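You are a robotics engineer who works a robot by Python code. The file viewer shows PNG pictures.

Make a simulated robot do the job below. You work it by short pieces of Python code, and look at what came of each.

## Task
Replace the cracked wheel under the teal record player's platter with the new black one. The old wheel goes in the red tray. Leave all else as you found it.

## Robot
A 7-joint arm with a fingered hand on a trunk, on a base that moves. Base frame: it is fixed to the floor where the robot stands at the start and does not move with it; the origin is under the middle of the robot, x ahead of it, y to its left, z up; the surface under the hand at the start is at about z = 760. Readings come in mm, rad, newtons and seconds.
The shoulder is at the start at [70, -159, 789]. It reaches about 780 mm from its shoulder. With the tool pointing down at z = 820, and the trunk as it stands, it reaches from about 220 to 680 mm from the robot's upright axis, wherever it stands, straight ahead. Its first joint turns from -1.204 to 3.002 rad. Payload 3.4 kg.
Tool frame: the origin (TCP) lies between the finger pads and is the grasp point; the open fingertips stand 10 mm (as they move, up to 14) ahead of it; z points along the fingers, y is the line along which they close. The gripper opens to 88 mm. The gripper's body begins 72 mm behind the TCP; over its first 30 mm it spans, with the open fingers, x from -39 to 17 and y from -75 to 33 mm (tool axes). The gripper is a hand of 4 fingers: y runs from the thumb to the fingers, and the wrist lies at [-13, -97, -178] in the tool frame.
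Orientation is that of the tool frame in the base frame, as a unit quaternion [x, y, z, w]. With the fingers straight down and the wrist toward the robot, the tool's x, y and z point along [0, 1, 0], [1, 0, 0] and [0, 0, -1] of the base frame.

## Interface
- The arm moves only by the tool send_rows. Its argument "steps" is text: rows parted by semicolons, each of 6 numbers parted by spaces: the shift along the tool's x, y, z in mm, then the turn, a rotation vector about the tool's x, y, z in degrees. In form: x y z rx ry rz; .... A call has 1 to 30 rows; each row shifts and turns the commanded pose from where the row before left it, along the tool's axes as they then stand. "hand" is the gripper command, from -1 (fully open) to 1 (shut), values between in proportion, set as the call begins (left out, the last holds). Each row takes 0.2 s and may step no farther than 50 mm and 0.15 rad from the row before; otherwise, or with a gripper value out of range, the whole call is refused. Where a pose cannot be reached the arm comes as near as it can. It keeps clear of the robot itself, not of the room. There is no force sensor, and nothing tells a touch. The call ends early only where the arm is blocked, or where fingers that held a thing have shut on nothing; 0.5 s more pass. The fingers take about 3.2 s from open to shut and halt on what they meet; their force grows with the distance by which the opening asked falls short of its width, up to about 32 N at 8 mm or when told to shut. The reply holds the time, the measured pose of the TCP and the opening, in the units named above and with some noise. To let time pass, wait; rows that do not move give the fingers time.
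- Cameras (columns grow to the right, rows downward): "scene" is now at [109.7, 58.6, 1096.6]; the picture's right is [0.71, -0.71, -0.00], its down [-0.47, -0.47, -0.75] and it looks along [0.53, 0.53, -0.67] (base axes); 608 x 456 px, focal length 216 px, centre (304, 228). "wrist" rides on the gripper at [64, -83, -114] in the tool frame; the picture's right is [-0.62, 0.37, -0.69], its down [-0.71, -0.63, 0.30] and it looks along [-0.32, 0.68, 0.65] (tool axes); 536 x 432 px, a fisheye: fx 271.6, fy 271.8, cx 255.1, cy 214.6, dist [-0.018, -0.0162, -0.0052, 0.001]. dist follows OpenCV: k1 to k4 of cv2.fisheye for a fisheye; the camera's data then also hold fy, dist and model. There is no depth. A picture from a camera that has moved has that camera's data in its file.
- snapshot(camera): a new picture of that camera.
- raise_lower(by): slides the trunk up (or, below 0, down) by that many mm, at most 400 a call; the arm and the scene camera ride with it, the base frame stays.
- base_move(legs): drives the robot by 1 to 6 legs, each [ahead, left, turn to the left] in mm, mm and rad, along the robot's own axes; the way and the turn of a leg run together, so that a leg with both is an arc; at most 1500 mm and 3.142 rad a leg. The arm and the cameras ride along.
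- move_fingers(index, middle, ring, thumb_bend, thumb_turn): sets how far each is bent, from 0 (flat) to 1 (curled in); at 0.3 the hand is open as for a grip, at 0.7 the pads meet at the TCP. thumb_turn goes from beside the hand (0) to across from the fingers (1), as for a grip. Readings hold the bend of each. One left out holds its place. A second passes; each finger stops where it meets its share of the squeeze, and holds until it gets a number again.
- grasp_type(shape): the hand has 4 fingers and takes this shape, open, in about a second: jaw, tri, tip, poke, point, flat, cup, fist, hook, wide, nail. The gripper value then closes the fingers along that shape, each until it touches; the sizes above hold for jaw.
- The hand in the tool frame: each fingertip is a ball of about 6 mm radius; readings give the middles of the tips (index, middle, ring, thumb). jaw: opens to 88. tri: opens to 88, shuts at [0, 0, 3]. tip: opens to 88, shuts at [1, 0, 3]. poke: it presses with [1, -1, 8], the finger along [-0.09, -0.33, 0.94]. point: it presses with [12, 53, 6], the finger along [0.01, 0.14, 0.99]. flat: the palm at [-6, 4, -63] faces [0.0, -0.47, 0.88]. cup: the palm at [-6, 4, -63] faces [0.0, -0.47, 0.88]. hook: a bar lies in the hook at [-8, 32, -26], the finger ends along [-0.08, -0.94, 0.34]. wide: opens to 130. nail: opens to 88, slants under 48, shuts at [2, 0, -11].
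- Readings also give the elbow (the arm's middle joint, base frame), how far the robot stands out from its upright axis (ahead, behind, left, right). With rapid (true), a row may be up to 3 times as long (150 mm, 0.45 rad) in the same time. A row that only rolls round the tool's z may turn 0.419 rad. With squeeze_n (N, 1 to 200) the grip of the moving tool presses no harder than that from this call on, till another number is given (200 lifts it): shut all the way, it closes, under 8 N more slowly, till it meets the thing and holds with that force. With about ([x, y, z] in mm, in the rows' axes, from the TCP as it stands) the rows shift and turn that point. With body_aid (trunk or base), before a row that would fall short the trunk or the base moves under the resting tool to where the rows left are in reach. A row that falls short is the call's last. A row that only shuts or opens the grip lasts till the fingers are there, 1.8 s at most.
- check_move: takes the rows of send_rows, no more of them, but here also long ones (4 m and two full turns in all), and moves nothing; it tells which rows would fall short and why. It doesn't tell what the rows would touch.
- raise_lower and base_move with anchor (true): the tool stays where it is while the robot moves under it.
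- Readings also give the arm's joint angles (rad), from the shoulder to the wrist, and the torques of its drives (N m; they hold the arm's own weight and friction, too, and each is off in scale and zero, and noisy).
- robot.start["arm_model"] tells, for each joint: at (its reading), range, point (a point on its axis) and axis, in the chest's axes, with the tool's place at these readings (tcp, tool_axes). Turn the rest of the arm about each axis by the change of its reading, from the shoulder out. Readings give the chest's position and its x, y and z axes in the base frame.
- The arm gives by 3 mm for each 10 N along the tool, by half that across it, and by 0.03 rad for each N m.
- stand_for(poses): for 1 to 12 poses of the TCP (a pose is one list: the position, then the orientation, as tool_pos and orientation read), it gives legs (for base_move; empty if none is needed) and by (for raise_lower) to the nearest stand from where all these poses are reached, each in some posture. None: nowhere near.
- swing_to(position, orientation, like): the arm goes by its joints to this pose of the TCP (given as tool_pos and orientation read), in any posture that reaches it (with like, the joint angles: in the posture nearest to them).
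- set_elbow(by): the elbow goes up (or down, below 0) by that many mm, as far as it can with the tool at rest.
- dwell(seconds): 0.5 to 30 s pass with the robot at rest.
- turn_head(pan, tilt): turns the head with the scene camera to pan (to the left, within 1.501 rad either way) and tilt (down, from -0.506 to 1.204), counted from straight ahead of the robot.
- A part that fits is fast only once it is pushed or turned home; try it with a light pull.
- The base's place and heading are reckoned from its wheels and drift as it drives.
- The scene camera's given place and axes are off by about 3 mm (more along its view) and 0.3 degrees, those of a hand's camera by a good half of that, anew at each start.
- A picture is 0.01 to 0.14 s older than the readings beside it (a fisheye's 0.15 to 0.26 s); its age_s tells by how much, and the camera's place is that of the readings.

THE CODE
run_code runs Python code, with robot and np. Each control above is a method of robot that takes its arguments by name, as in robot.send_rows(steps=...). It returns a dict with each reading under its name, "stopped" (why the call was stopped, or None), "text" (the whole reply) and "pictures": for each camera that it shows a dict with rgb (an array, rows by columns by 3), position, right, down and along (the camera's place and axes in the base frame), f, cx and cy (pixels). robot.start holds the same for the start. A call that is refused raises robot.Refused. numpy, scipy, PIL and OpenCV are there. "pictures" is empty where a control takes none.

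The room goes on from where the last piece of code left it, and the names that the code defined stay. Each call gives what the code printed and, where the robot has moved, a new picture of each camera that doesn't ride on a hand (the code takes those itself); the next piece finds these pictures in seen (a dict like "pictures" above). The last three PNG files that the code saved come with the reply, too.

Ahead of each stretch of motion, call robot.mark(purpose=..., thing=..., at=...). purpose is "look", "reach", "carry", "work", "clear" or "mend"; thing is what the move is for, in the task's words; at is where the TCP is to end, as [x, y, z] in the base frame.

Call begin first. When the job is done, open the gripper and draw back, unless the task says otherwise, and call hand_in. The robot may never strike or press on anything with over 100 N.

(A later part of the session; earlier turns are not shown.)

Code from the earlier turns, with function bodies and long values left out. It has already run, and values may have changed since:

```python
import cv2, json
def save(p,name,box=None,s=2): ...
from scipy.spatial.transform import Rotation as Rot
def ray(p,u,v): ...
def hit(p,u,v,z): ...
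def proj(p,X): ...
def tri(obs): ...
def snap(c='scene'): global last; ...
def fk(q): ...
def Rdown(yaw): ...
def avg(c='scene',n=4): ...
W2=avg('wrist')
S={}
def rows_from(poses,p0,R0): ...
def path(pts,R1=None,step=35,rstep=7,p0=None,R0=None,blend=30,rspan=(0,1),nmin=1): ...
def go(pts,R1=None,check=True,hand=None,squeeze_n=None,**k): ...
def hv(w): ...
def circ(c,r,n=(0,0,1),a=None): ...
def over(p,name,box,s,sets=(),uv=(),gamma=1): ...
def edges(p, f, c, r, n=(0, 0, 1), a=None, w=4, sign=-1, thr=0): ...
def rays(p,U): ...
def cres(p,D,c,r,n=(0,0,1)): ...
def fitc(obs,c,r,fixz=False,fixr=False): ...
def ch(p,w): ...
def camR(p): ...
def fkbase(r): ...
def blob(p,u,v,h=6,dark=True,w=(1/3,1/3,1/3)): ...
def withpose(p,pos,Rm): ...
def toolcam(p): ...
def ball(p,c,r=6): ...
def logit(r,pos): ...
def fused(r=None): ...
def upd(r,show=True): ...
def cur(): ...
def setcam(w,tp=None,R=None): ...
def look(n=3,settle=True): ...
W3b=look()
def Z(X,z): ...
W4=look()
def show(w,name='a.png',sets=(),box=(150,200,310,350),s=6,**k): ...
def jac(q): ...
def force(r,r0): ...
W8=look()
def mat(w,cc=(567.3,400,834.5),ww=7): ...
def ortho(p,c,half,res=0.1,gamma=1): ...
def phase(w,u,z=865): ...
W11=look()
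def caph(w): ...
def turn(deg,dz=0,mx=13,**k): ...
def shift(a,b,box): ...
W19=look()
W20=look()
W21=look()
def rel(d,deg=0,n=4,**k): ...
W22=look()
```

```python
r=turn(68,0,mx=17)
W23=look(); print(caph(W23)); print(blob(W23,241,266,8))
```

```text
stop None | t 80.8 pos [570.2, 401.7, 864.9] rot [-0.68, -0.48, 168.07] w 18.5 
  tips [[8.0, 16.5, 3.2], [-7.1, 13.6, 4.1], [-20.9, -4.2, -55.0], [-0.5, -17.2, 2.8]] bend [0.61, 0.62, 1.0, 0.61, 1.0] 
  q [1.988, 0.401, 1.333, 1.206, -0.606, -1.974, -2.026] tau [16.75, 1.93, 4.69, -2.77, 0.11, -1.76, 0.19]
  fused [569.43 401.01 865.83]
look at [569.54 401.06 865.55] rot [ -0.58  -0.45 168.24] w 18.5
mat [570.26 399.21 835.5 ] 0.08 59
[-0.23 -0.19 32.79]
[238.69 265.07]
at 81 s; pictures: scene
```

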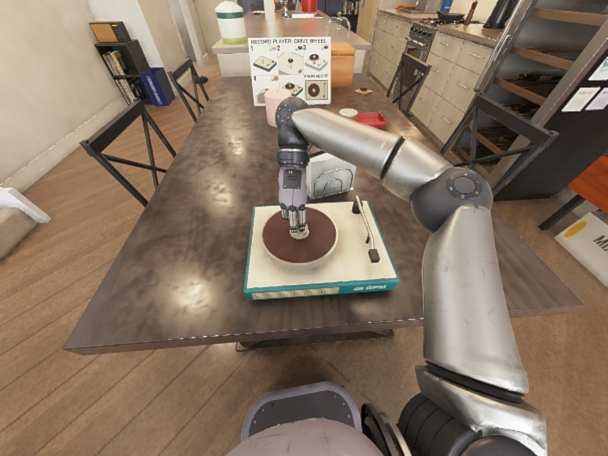

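```python
upd(robot.send_rows(steps='0 0 3 0 0 0; 0 0 0 0 0 0',hand=hv(38)),False)
r=turn(-243,-2.7,mx=21)
W24=look(); m=mat(W24); h=caph(W24); print(h,'cap-top minus tcp',m+h-W24['tp']); show(W24)
```

```text
stop None | t 86.5 pos [567.0, 400.5, 862.0] rot [-0.55, 0.19, -74.83] w 38.7 
  tips [[7.3, 25.4, 3.3], [-7.4, 24.4, 2.7], [-21.1, -5.7, -46.2], [0.2, -26.2, 2.0]] bend [0.52, 0.52, 0.95, 0.53, 1.0] 
  q [2.684, 0.033, 0.702, 1.73, -0.892, -1.485, 2.26] tau [10.03, 3.4, 2.0, -3.69, -0.3, -0.34, -0.03]
  fused [568.14 401.46 862.82]
look at [568.54 400.79 863.75] rot [ -0.5    0.17 -74.75] w 38.7
mat [569.71 402.49 836.13] 0.13 59
mat [569.71 402.49 836.13] 0.13 59
[ 0.04 -0.02 32.82] cap-top minus tcp [1.21 1.69 5.21]
at 87 s; pictures: scene, a.png
```

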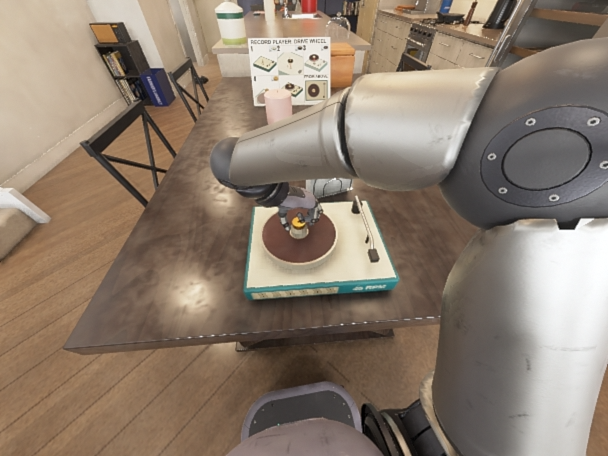

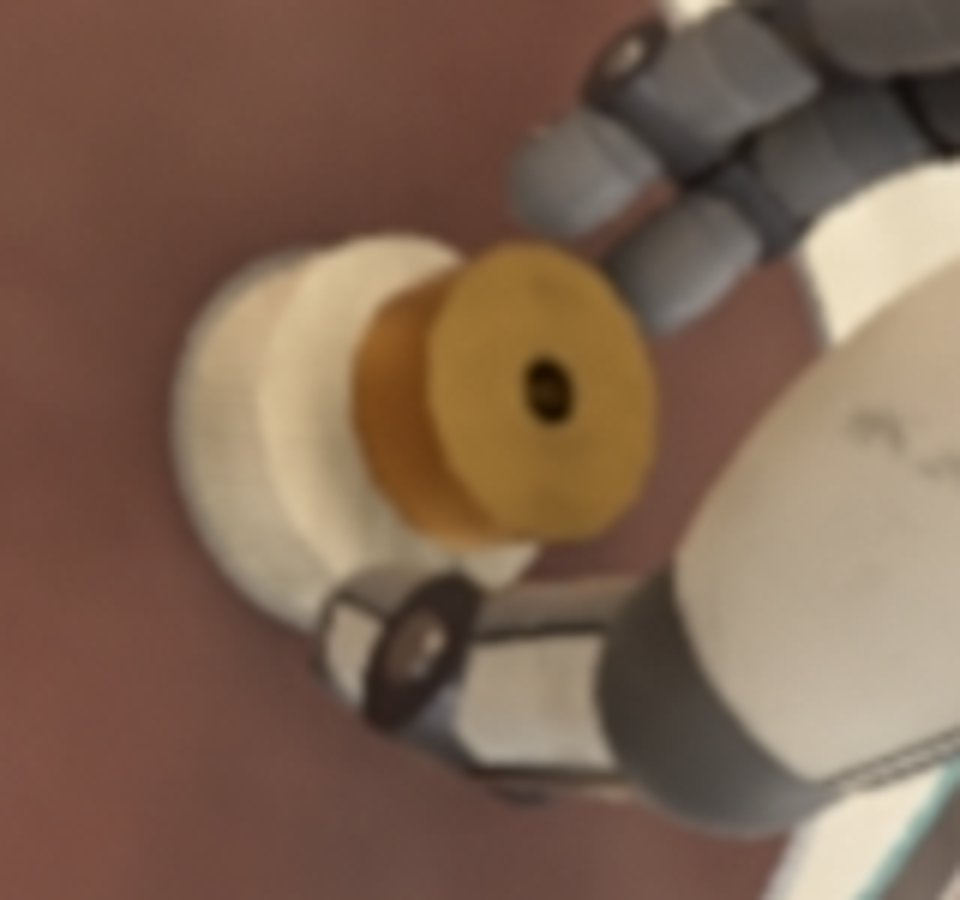

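```python
r=go([fused()+[1.0,1.3,0]],Rdown(-75),check=False,hand=1,squeeze_n=10,nmin=2)
r=upd(robot.send_rows(steps='0 0 0 0 0 0',hand=1))
r=turn(130,4.0,mx=17)
W25=look(); print(caph(W25)); print(blob(W25,241,266,8),force(S,W19['S']))
if caph(W25)[2]<34:
    r=turn(105,1.3,mx=17); W26=look(); print(caph(W26)); print(blob(W26,241,266,8)); show(W26)
```

```text
stop None | t 87.9 pos [568.8, 400.3, 863.3] rot [0.0, 0.0, -75.3] w 20.3 
  tips [[8.3, 16.0, 3.7], [-7.0, 16.7, 4.1], [-21.1, -5.7, -46.2], [0.3, -20.3, 2.9]] bend [0.61, 0.6, 0.95, 0.6, 1.0] 
  q [2.684, 0.026, 0.698, 1.724, -0.892, -1.482, 2.271] tau [9.72, 2.76, 2.04, -3.72, -0.01, -0.26, -0.06]
  fused [570.13 401.19 863.07]
stop None | t 88.8 pos [568.9, 400.6, 863.2] rot [0.0, 0.0, -75.3] w 19.6 
  tips [[7.1, 16.0, 2.5], [-7.0, 15.5, 2.9], [-21.8, -5.7, -52.1], [0.6, -16.8, 2.8]] bend [0.61, 0.61, 0.99, 0.61, 1.0] 
  q [2.684, 0.026, 0.7, 1.724, -0.892, -1.482, 2.271] tau [9.7, 3.25, 2.01, -3.5, -0.11, -0.32, 0.01]
  fused [570.04 402.05 863.15]
stop None | t 91.4 pos [568.8, 402.1, 863.3] rot [-0.07, -0.14, 54.98] w 20.3 
  tips [[6.6, 15.1, 2.8], [-7.9, 15.7, 2.7], [-21.0, -4.6, -54.6], [1.4, -17.0, 2.9]] bend [0.62, 0.61, 1.0, 0.61, 1.0] 
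  q [2.442, 0.876, 0.993, 2.0, -1.025, -0.846, -0.028] tau [11.49, -1.53, 7.02, -4.96, -0.27, 1.02, -0.09]
  fused [568.74 401.97 862.93]
look at [569.44 401.21 862.88] rot [ 0.03 -0.35 55.03] w 20.3
mat [569.05 399.92 834.51] 0.09 58
[-0.01  0.02 33.29]
[243.6  267.49] [ 5.18 -3.33  0.87  0.02 -0.03  0.03]
mat [569.05 399.92 834.51] 0.09 58
stop None | t 94.2 pos [570.4, 400.1, 864.5] rot [-0.48, -0.09, 159.48] w 18.6 
  tips [[8.2, 16.2, 3.3], [-7.6, 16.9, 3.8], [-21.0, -4.6, -54.6], [-1.0, -15.8, 2.1]] bend [0.6, 0.6, 1.0, 0.61, 1.0] 
  q [1.962, 0.456, 1.381, 1.244, -0.618, -1.909, -1.88] tau [16.01, -0.68, 6.77, -2.36, 0.74, -0.12, -0.08]
  fused [570.87 399.06 864.71]
look at [570.54 399.37 864.76] rot [ -0.51  -0.09 159.67] w 18.6
mat [570.81 399.95 834.98] 0.1 59
[-0.03 -0.01 33.86]
[243.73 266.41]
at 95 s; pictures: scene, a.png
```

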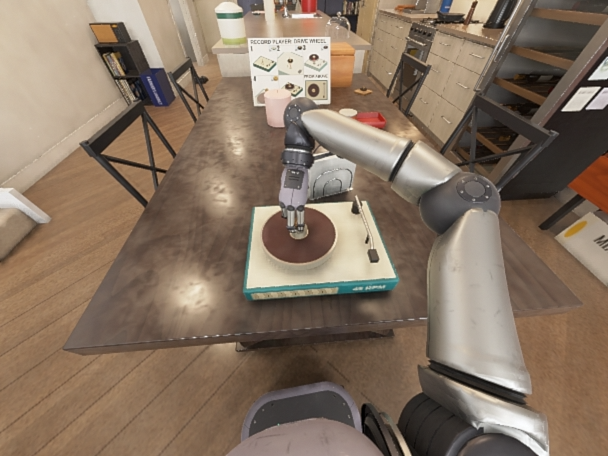

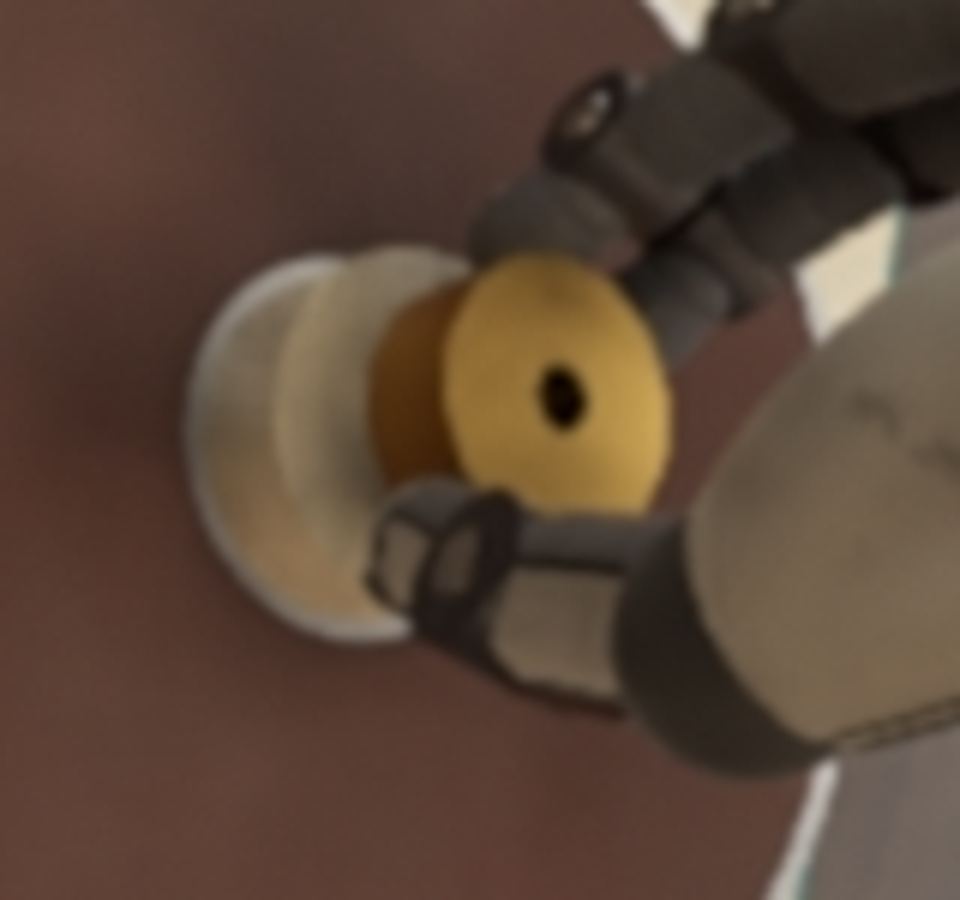

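```python
r=upd(robot.send_rows(steps='0 0 -1 0 0 -2; 0 0 -1 0 0 -3; 0 0 -1 0 0 -2'))
W27=look(); print(caph(W27),force(S,W26['S']),blob(W27,243,266,8)); show(W27)
```

```text
stop None | t 95.8 pos [570.4, 398.7, 866.5] rot [-0.64, -0.07, 166.93] w 18.6 
  tips [[8.2, 16.2, 3.3], [-7.6, 16.9, 3.8], [-21.0, -4.6, -54.6], [-1.0, -15.8, 2.1]] bend [0.6, 0.6, 1.0, 0.61, 1.0] 
  q [2.023, 0.401, 1.281, 1.21, -0.572, -1.95, -2.032] tau [17.63, -0.62, 6.85, -3.03, 1.09, -0.34, -0.08]
  fused [570.49 399.37 867.7 ]
look at [570.38 399.28 867.17] rot [ -0.69  -0.11 166.85] w 18.5
mat [570.52 399.98 835.24] 0.09 58
[-0.23 -0.18 33.6 ] [ 0.09 -0.51  2.57  0.02  0.04 -0.02] [240.9  266.68]
at 96 s; pictures: scene, a.png
```

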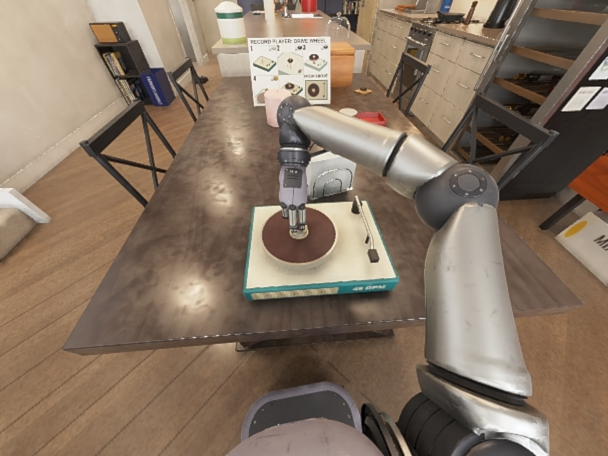

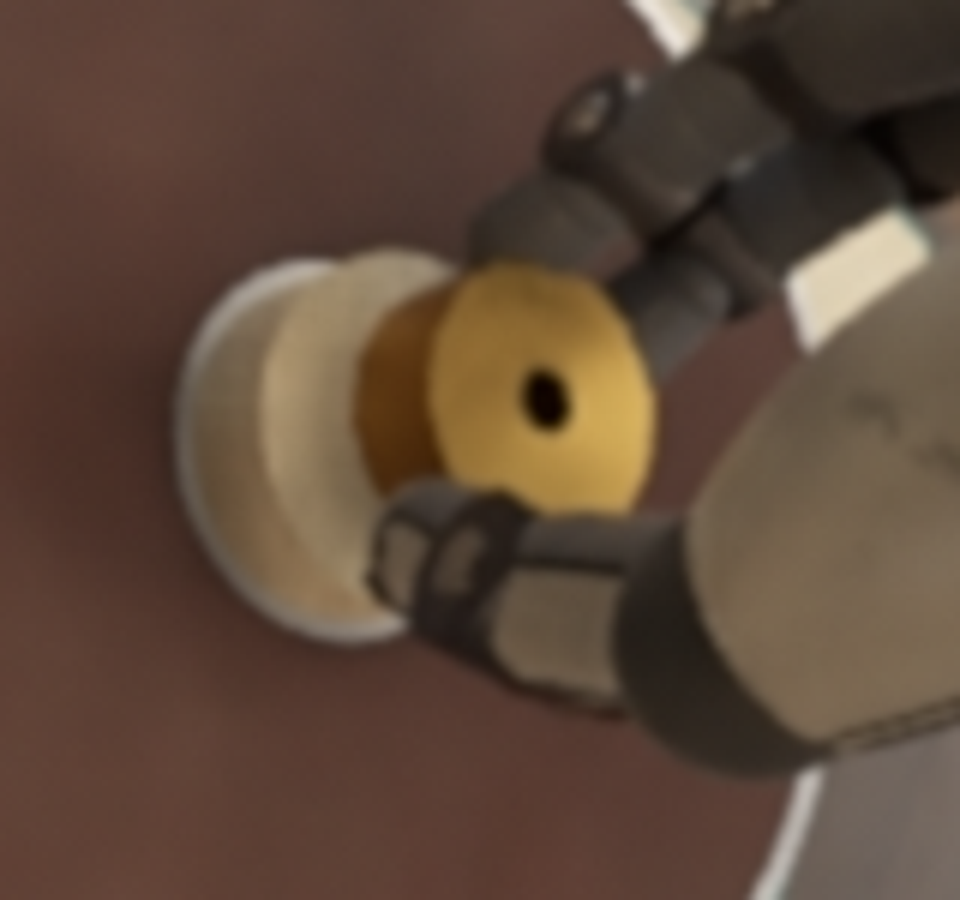

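```python
for a in (260,280): print(a,robot.check_move(steps='; '.join(['0 0 0.2 0 0 10']*(a//10)))['text'])
_mat=mat
def mat(w,cc=(569,400,835),ww=7,v=False):
    cc=np.array(cc,float)
    for it in range(2):
        cc,r_,e,n=fitc([(w,edges(w,ch(w,[0,1,0]),cc,84.1,w=ww if it==0 else 4,sign=1,thr=25))],cc,84.1,fixr=True)
    if v or e>0.2: print('mat',cc,e,n)
    return cc
def yaw(): return (Rot.from_quat(S['orientation'])*Rdown(0).inv()).as_euler('xyz',degrees=True)[2]
def turn(deg,dz=0,mx=13,show=False,**k):
    n=max(2,int(np.ceil(abs(deg)*1.3/mx))); t=np.linspace(0,1,n+1); s=np.diff(0.4*t+0.6*(3*t*t-2*t**3))
    r=upd(robot.send_rows(steps='; '.join('0 0 %.3f 0 0 %.3f'%(-dz*x,-deg*x) for x in s),**k),show)
    if r['stopped']: print('STOPPED',r['stopped'])
    return r
def unscrew(y0,y1,down):
    global Wa,Wb
    upd(robot.send_rows(steps='0 0 2 0 0 0; 0 0 0 0 0 0',hand=hv(38)),False)
    turn(y0-yaw(),-(down-2),mx=22)
    Wa=look(); m=mat(Wa); h0=caph(Wa); d=m+h0-Wa['tp']; print('free: h',h0,'offset',d,S['joint angles'])
    assert np.abs(d[:2]).max()<4 and abs(d[2]-5.3)<4
    p0,R0=cur(); st=path([p0+d-[0,0,5.3]],Rdown(y0),nmin=2)
    upd(robot.send_rows(steps=st+'; 0 0 0 0 0 0'*4,hand=1,squeeze_n=11),False)
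    turn(y1-yaw(),6.0,mx=19)
    Wb=look(); h=caph(Wb); print('end: h',h,blob(Wb,242,266,8),S['fingertips']); return h0[2],h[2]
```

```text
260 every row is in reach
fingertips at the last pose, as now bent (base frame): [[576.0, 385.0, 862.0], [560.0, 385.0, 861.0], [549.0, 407.0, 921.0], [569.0, 418.0, 863.0]]
280 every row is in reach
fingertips at the last pose, as now bent (base frame): [[570.0, 384.0, 861.0], [555.0, 389.0, 861.0], [552.0, 413.0, 920.0], [575.0, 417.0, 862.0]]
at 96 s; pictures: scene
```

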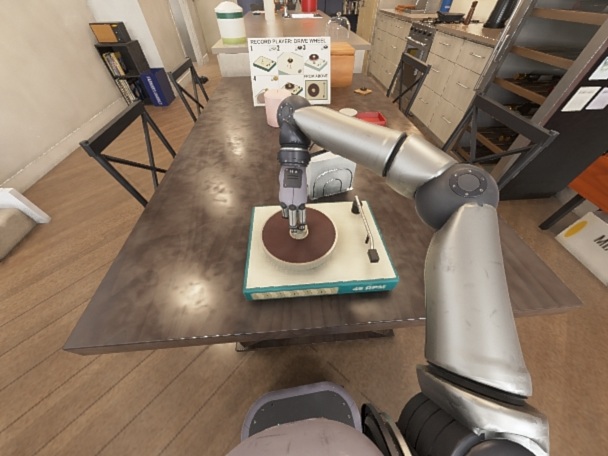

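```python
print(unscrew(-105,165,6.5)); show(Wa,'a.png'); show(Wb,'b.png')
```

```text
look at [570.52 401.35 864.78] rot [  -0.22    0.24 -104.93] w 37.1
free: h [ 0.03 -0.04 33.58] offset [-0.65  0.26  4.35] [2.623, -0.134, 0.539, 1.478, -0.572, -1.663, 2.498]
look at [568.93 399.47 866.76] rot [ -0.22  -0.33 164.78] w 18.1
end: h [-0.06 -0.04 34.44] [241.66 266.66] [[7.6, 14.4, 4.5], [-8.2, 15.4, 4.5], [-22.4, -3.7, -55.2], [-0.3, -17.3, 2.2]]
(np.float64(33.58279083373964), np.float64(34.43910728267258))
at 109 s; pictures: scene, a.png, b.png
```

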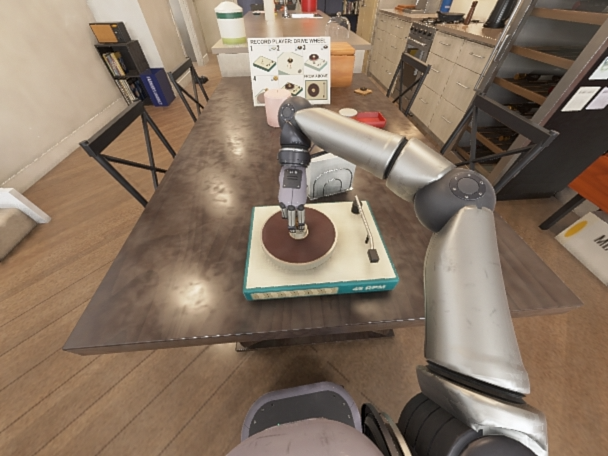

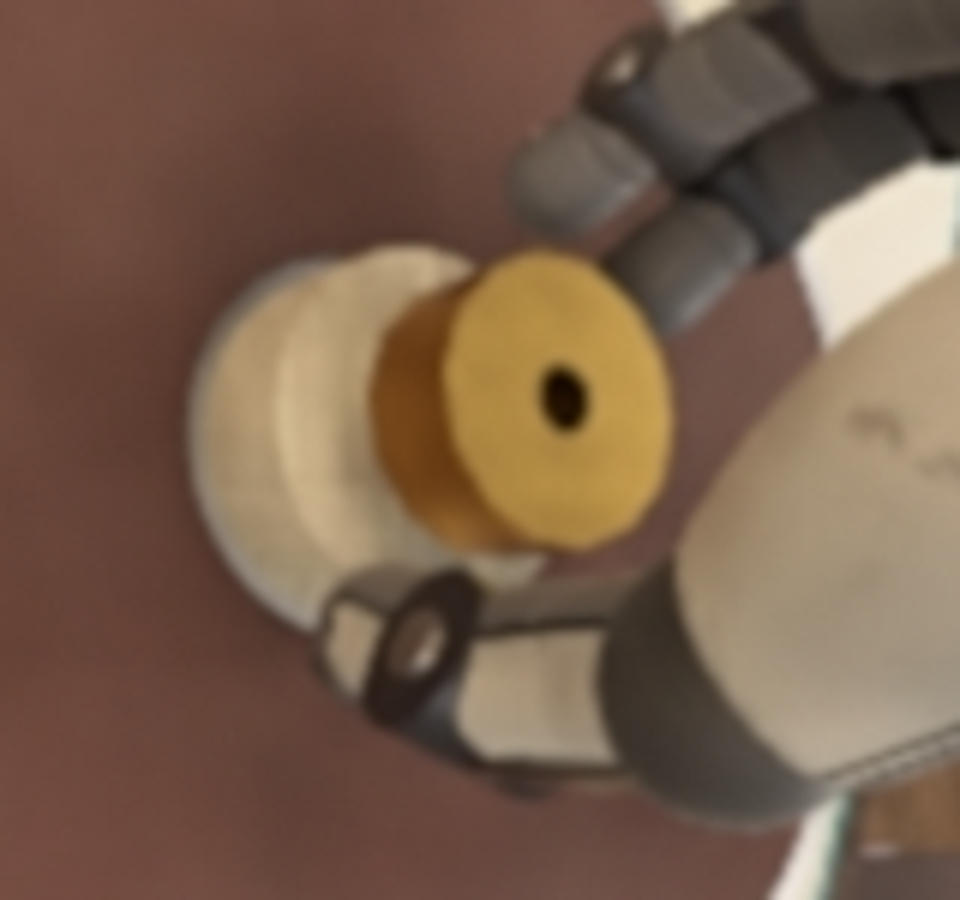

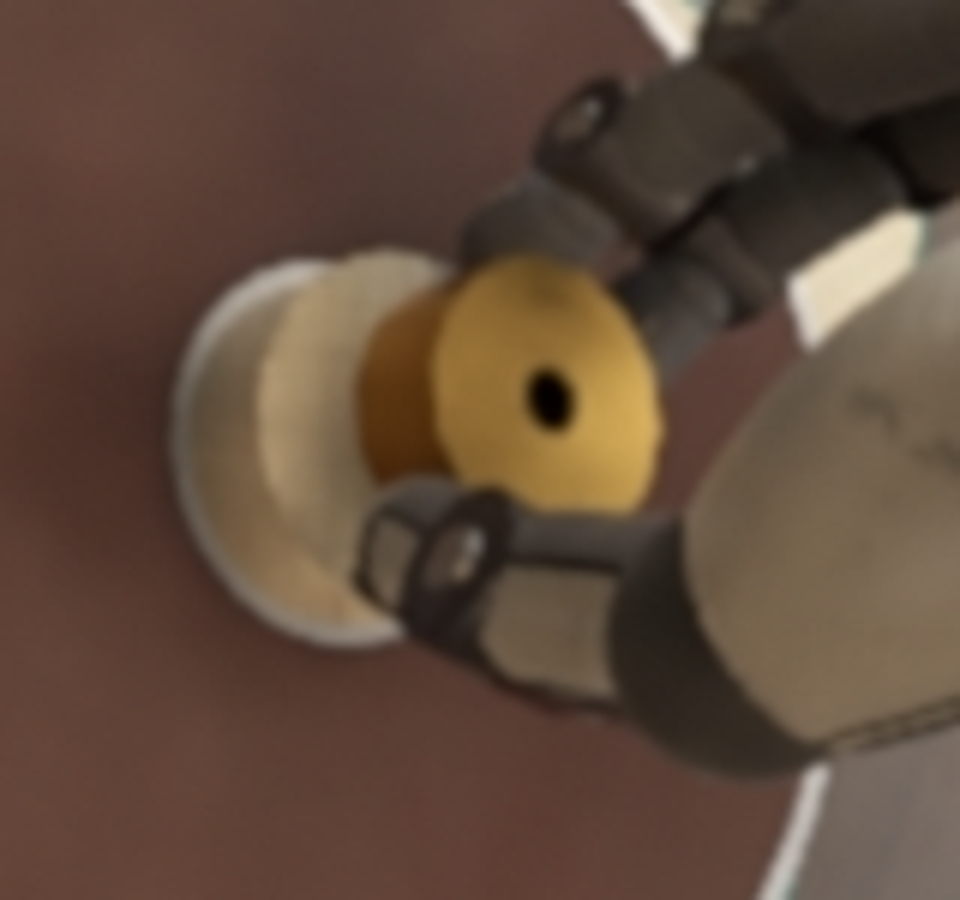

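```python
for i in range(3):
    h0,h1=unscrew(-105,165,5.0)
    if not 0.45<h1-h0<1.25: break
show(Wa,'a.png'); show(Wb,'b.png')
```

```text
look at [570.45 402.46 864.79] rot [   0.07   -0.03 -105.06] w 38.6
free: h [ 0.07 -0.09 34.38] offset [0.04 0.33 3.98] [2.59, -0.084, 0.606, 1.48, -0.637, -1.702, 2.555]
look at [570.91 402.7  869.38] rot [ -0.06  -0.01 165.09] w 21.8
end: h [ 1.47  1.08 43.88] [246.79 266.18] [[7.3, 16.1, 3.7], [-8.1, 16.9, 3.4], [-21.4, -4.6, -54.8], [-1.1, -16.2, 1.7]]
at 121 s; pictures: scene, a.png, b.png
```

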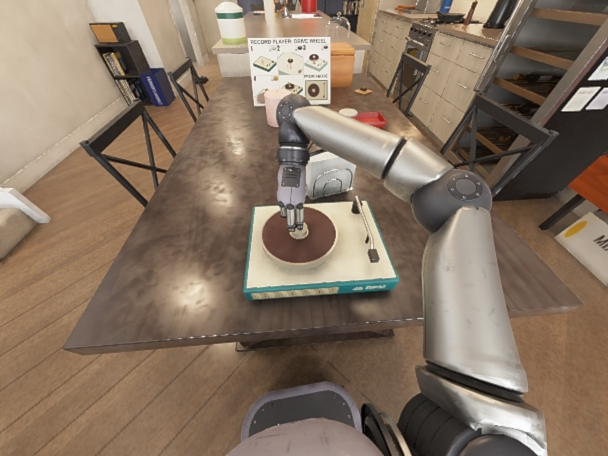

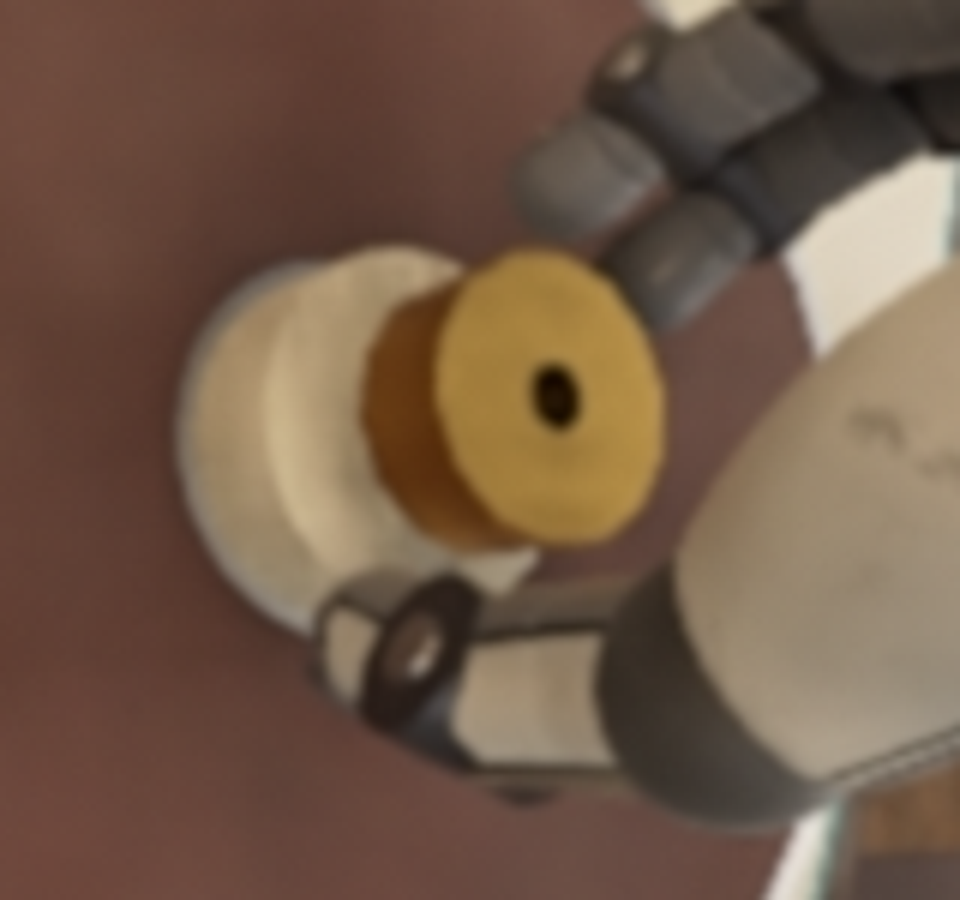

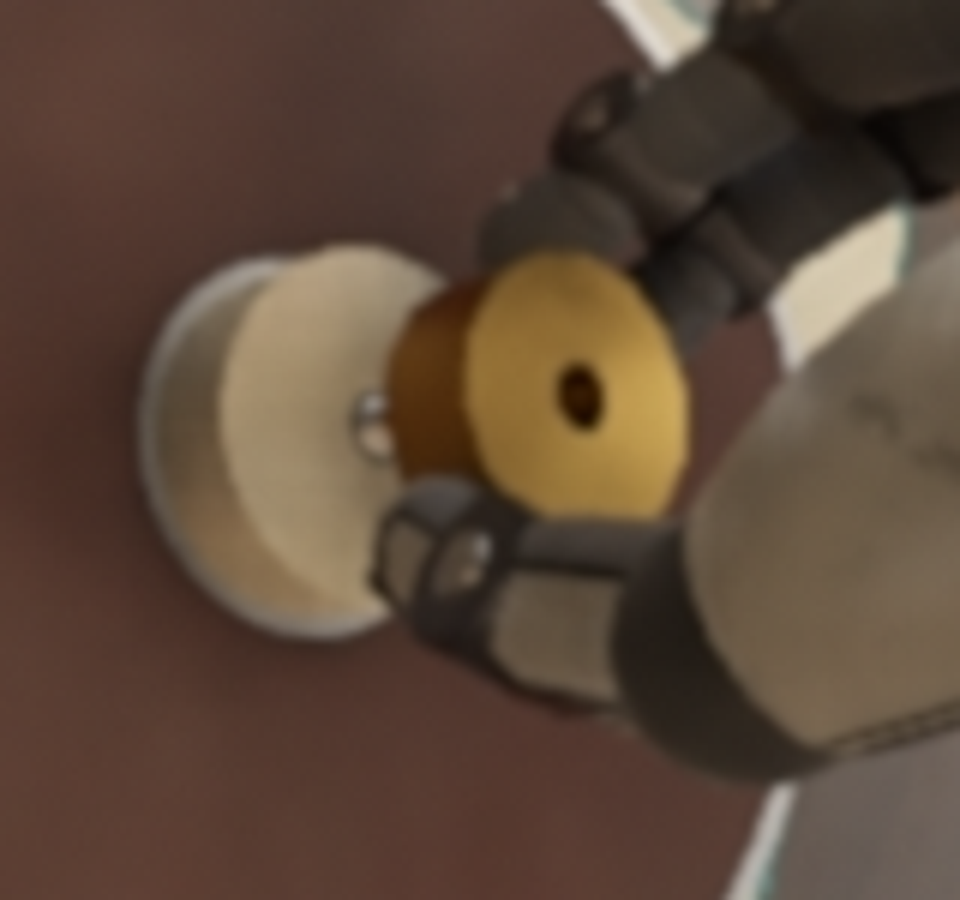

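```python
Wfree=Wb; Wlast_on=Wa
def ncc(a,b):
    f=lambda x:(lambda g:cv2.GaussianBlur(g,(0,0),1.2)-cv2.GaussianBlur(g,(0,0),6))(np.log(x.astype(np.float32).mean(2)+5))
    A,B=f(a),f(b); return float((A*B).sum()/np.sqrt((A*A).sum()*(B*B).sum()))
def sweep(a,b,xy,half=50,zs=np.arange(745,780,1.),res=1):
    s=[ncc(ortho(a,(*xy,z),half,res),ortho(b,(*xy,z),half,res)) for z in zs]; i=np.argmax(s); return float(zs[i]),round(s[i],2)
for a,b,xy in ((W3b,W4,(540,660)),(W3b,W22,(500,660)),(W2,W3b,(760,620)),(W2,W11,(800,560)),(W3b,W11,(700,660)),(W2,W8,(830,480))):
    print(sweep(a,b,xy))
m=mat(Wfree); print(m,Wfree['tp'])
U=edges(Wfree,ch(Wfree,[.3,.4,.3]),m+[0,0,16],19.5,a=np.radians(np.linspace(-150,30,40)),w=4,sign=-1,thr=4); print(fitc([(Wfree,U)],m+[0,0,16],19.5,fixz=True))
top=hit(Wfree,*blob(Wfree,246,266,8),Wfree['tp'][2]+5.5); print(top-Wfree['tp'])
over(Wfree,'a.png',(165,225,275,315),10,[circ(m+[0,0,16],19.5),circ(top,14),circ(top-[0,0,14],11.5),circ(m+[0,0,16],3)])
```

```text
(759.0, 0.8)
(759.0, 0.8)
(766.0, 0.03)
(760.0, 0.36)
(758.0, 0.88)
(761.0, 0.9)
[571.49 400.21 834.86] [570.91 402.7  869.38]
(array([572.34, 399.07, 850.86]), np.float64(19.017183704436828), 0.2, 37)
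[-0.15  1.58  5.5 ]
at 121 s; pictures: a.png
```

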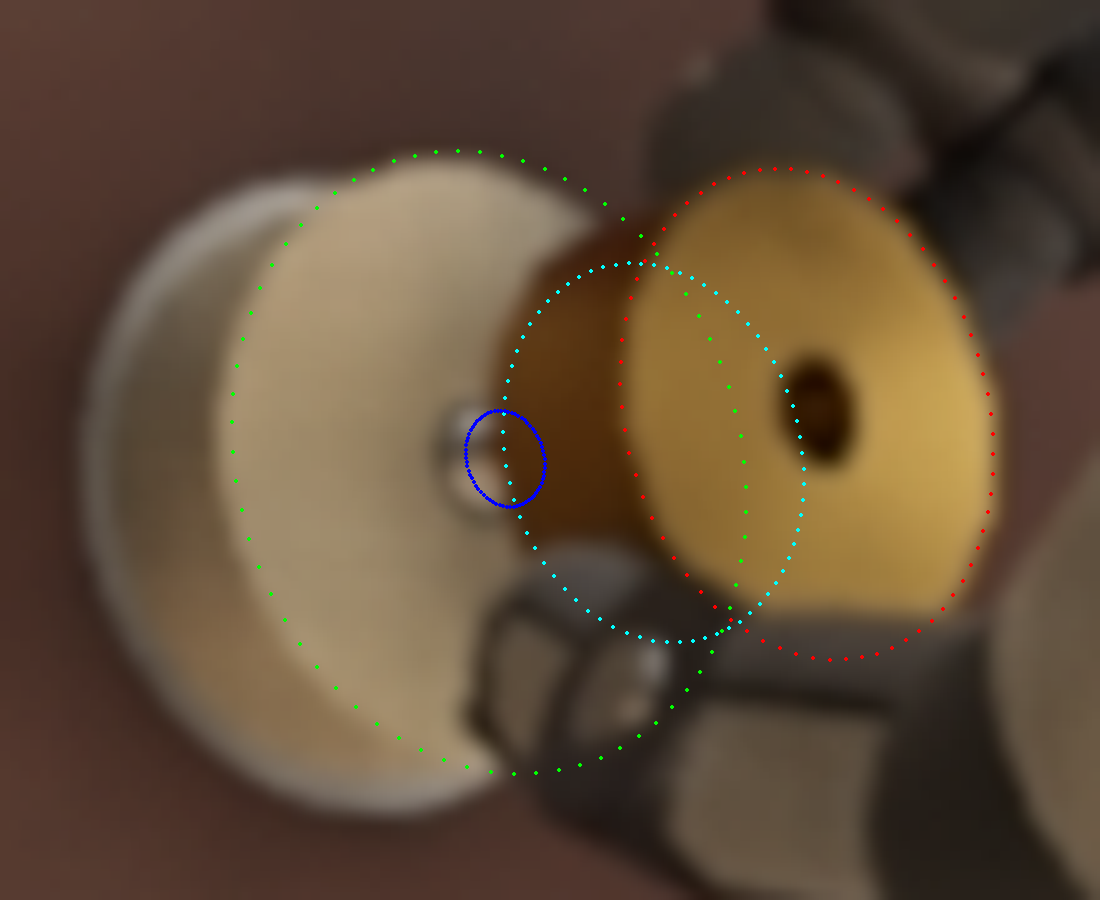

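```python
robot.mark(purpose='carry',thing="brass nut of the platter",at=[515,600,770])
r=go([(570.9,402.7,912),(530,560,885),(515,600,830),(515,600,776)],Rdown(70),blend=35,rspan=(0.05,0.8),rstep=8,squeeze_n=9)
W28=look(); show(W28); print(blob(W28,246,266,8)); F0=S
```

```text
check: every row is in reach
fingertips at the last pose, as now bent (base frame): [[512.0, 617.0, 773.0], [526.0, 613.0, 773.0], [531.0, 589.0, 831.0], [508.0, 584.0, 774.0]]
stop None | t 125.2 pos [513.5, 601.0, 776.5] rot [-0.23, -0.04, 70.08] w 20.7 
  tips [[7.3, 16.1, 3.7], [-8.1, 16.9, 3.4], [-21.4, -4.6, -54.8], [-1.1, -16.2, 1.7]] bend [0.61, 0.6, 1.0, 0.62, 1.0] 
  q [2.499, 0.073, 0.824, 1.944, -0.485, -0.248, -0.243] tau [9.71, 2.94, 3.0, -3.79, 0.07, 0.4, 0.04]
  fused [513.82 600.93 776.41]
look at [512.95 600.72 776.65] rot [-0.33 -0.01 70.09] w 20.7
[245.64 266.  ]
at 126 s; pictures: scene, a.png
```

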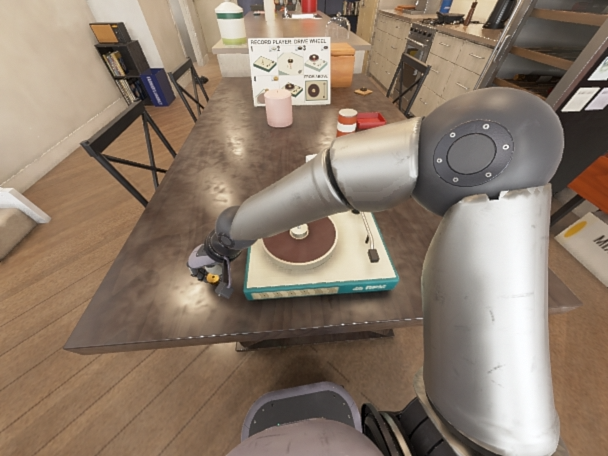

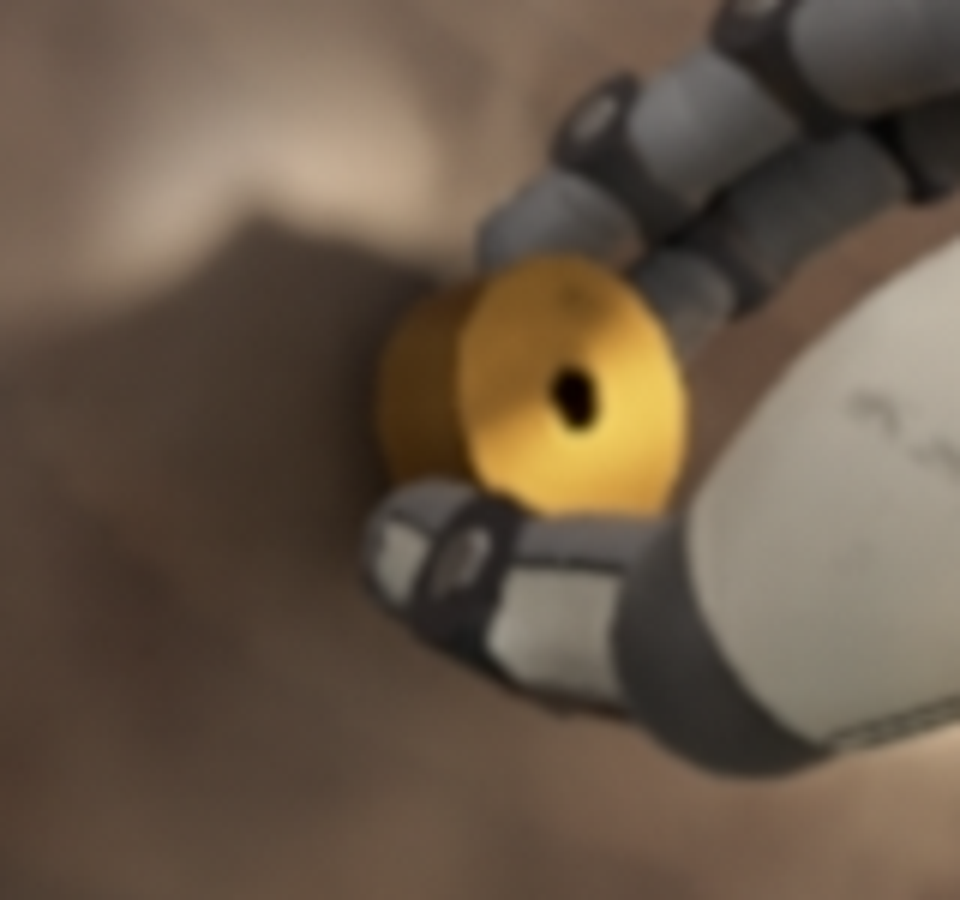

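```python
r=rel((0,0,-7.3),n=4); print(force(S,F0))
W29=look(); print(blob(W29,246,266,8),force(S,F0)); show(W29)
```

```text
stop None | t 126.7 pos [513.6, 600.5, 771.2] rot [-0.34, -0.06, 70.08] w 21.0 
  tips [[7.3, 16.1, 3.7], [-8.1, 16.9, 3.4], [-21.4, -4.6, -54.8], [-1.1, -16.2, 1.7]] bend [0.61, 0.61, 1.0, 0.61, 1.0] 
  q [2.492, 0.066, 0.813, 1.951, -0.489, -0.229, -0.243] tau [9.03, 2.44, 2.38, -2.76, -0.03, 0.23, -0.04]
  fused [513.05 599.74 770.98]
[ 1.4   2.05 -5.43 -0.06 -0.02  0.02]
look at [512.85 600.19 770.94] rot [-0.35 -0.1  70.1 ] w 21.1
[246.5  266.18] [ 0.52  0.9  -4.53 -0.1   0.03  0.02]
at 127 s; pictures: scene, a.png
```

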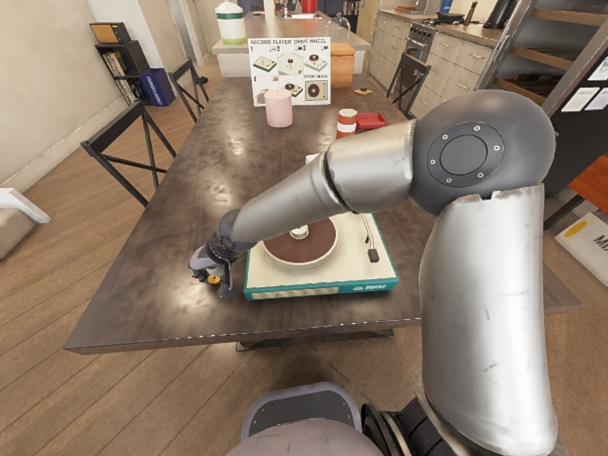

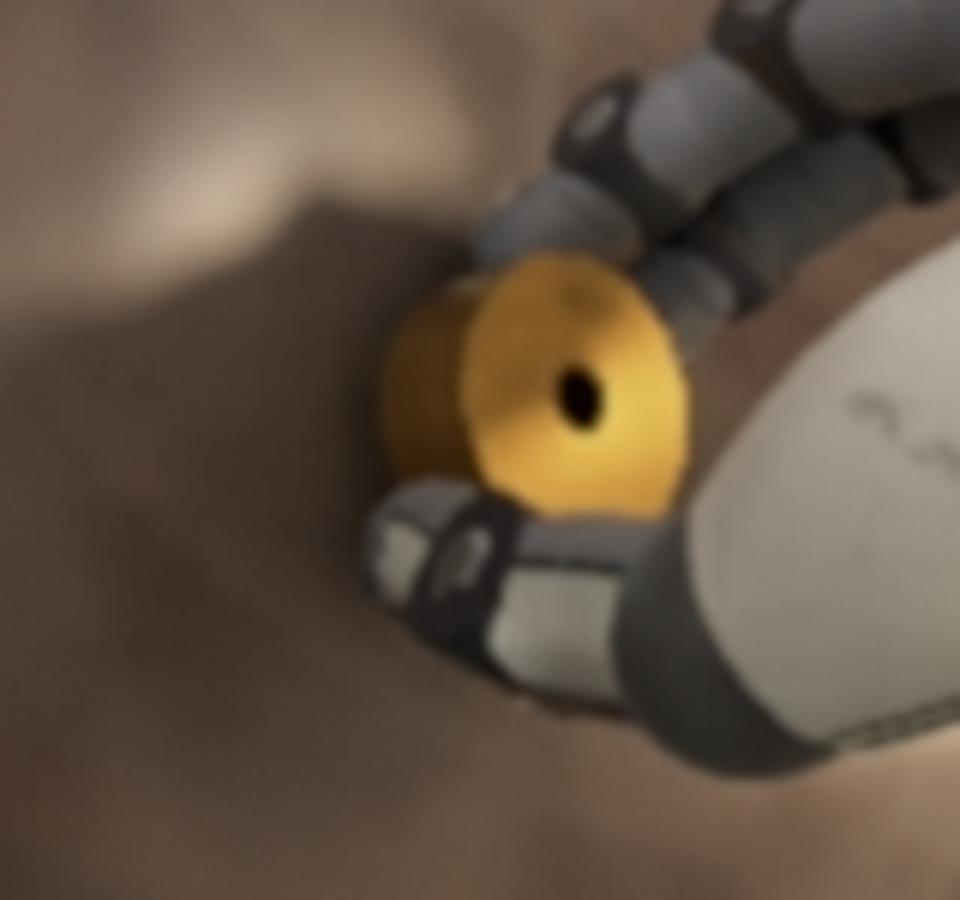

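```python
NUT=fused().copy()
robot.mark(purpose='clear',thing="brass nut of the platter",at=[513,600,772])
upd(robot.send_rows(steps='0 0 -0.5 0 0 0; 0 0 -0.5 0 0 0; 0 0 -1 0 0 0',hand=hv(58)),False); print(S['width'])
robot.mark(purpose='reach',thing="platter",at=[570,400,875])
p=fused()
r=go([(p[0],p[1],850),(530,530,900),(569.5,400.5,900),(569.5,400.5,875)],Rdown(55),blend=40)
W30=look(); m=mat(W30); print(m); save(W30,'a.png')
over(W30,'b.png',(165,225,275,315),10,[circ(m+[0,0,14.3],19),circ(m+[0,0,14.3],3),circ(m+[0,0,22],3)])
```

```text
56.8
check: every row is in reach
fingertips at the last pose, as now bent (base frame): [[584.0, 434.0, 871.0], [595.0, 426.0, 871.0], [583.0, 384.0, 921.0], [549.0, 371.0, 872.0]]
stop None | t 132.2 pos [569.6, 400.8, 874.4] rot [0.25, -0.04, 55.2] w 56.2 
  tips [[7.5, 35.2, 2.9], [-7.0, 35.6, 3.1], [-21.6, -6.0, -46.7], [0.4, -36.2, 2.1]] bend [0.44, 0.44, 0.95, 0.45, 0.99] 
  q [2.763, 0.649, 0.592, 1.974, -0.548, -0.661, -0.361] tau [8.87, -3.16, 3.93, -3.71, 0.16, 0.28, 0.05]
  fused [569.83 400.5  873.66]
look at [570.3  400.46 874.17] rot [ 0.28 -0.12 55.02] w 56.2
[568.89 399.7  834.53]
at 133 s; pictures: scene, a.png, b.png
```

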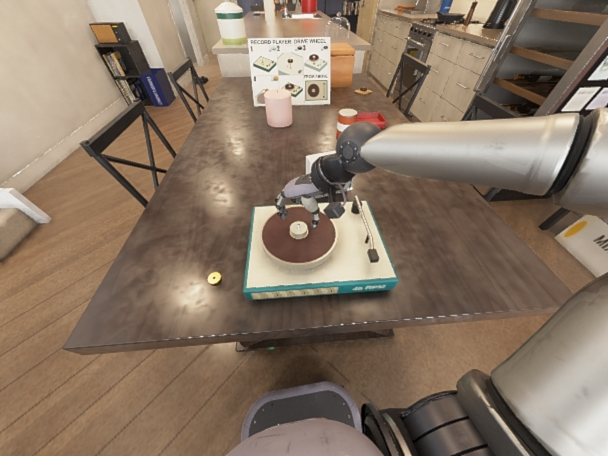

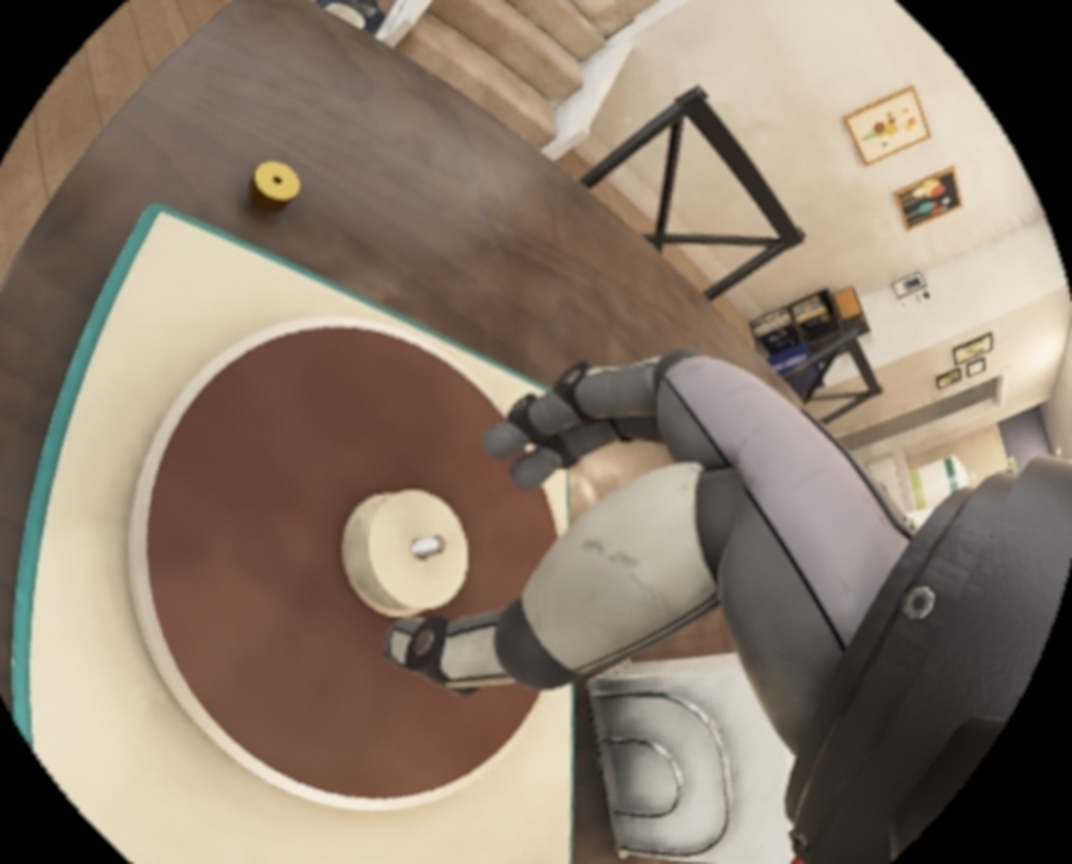

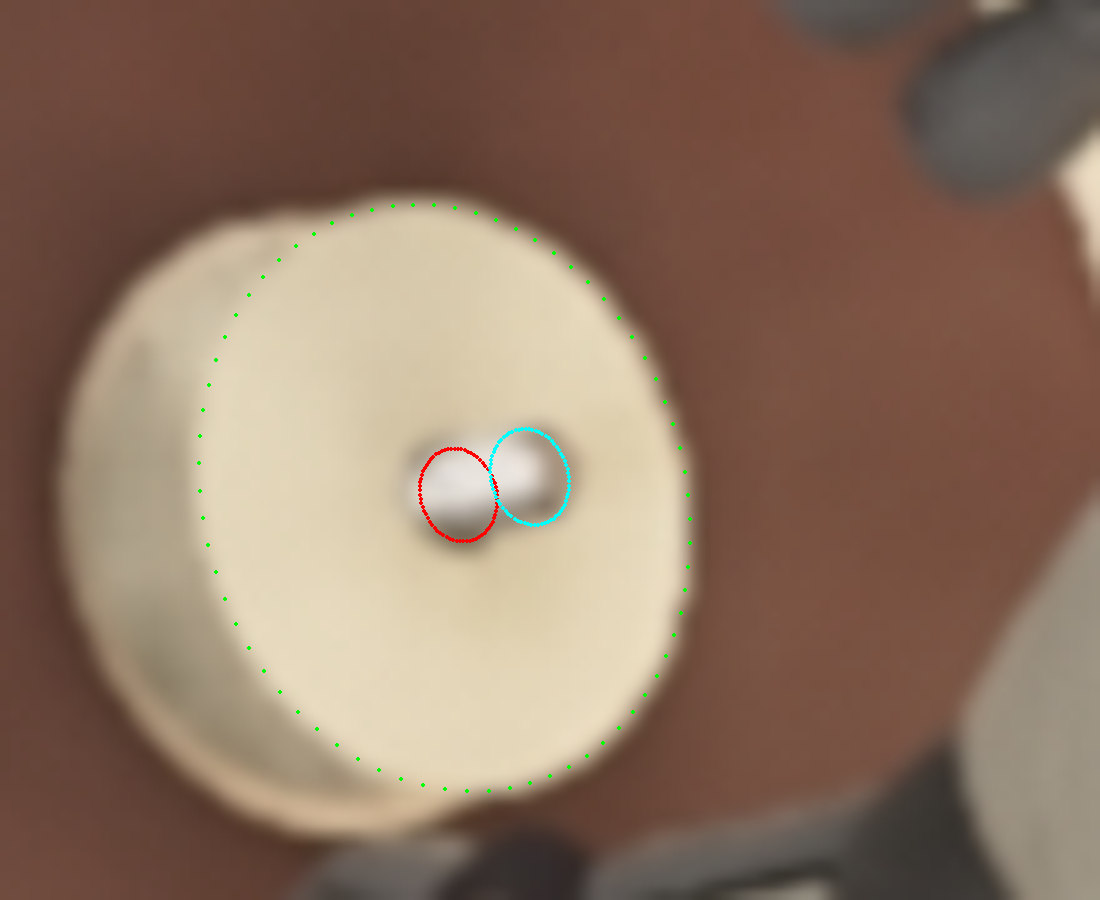

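```python
M0=m.copy()
robot.mark(purpose='reach',thing="platter",at=[569,400,846])
r=go([m+[0,0,11.3]],Rdown(55),check=False,step=11)
W31=look(); m=mat(W31); print(m,m-W31['tp']); F0=S
r=upd(robot.send_rows(steps='0 0 0 0 0 0',hand=1,squeeze_n=15))
W32=look(); m=mat(W32); print(m,m-W32['tp'],force(S,F0)); show(W32)
```

```text
stop None | t 134.0 pos [567.9, 400.2, 845.0] rot [-0.4, 0.12, 55.09] w 56.2 
  tips [[7.5, 35.2, 2.9], [-7.0, 35.6, 3.1], [-21.6, -6.0, -46.7], [0.4, -36.2, 2.1]] bend [0.44, 0.44, 0.95, 0.45, 0.99] 
  q [2.74, 0.635, 0.55, 2.028, -0.585, -0.569, -0.356] tau [8.33, -3.03, 3.81, -3.03, 0.06, 0.36, 0.02]
  fused [568.65 400.37 845.62]
look at [568.77 400.37 845.11] rot [-0.38  0.13 55.05] w 56.2
[568.74 399.82 834.55] [ -0.02  -0.55 -10.56]
stop None | t 136.5 pos [568.4, 400.4, 844.8] rot [-0.4, 0.12, 55.09] w 29.1 
  tips [[8.5, 20.4, 3.3], [-7.6, 19.1, 2.7], [-20.9, -5.9, -51.6], [0.8, -20.7, 1.8]] bend [0.57, 0.57, 0.99, 0.56, 1.0] 
  q [2.738, 0.635, 0.55, 2.028, -0.586, -0.567, -0.356] tau [8.88, -2.83, 3.89, -2.82, 0.19, 0.07, 0.04]
  fused [568.99 400.46 844.96]
look at [568.98 400.39 845.04] rot [-0.39  0.12 55.04] w 29.1
[568.08 399.42 834.47] [ -0.9   -0.97 -10.57] [-1.38 -0.39 -0.02  0.04 -0.03  0.04]
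at 137 s; pictures: scene, a.png
```

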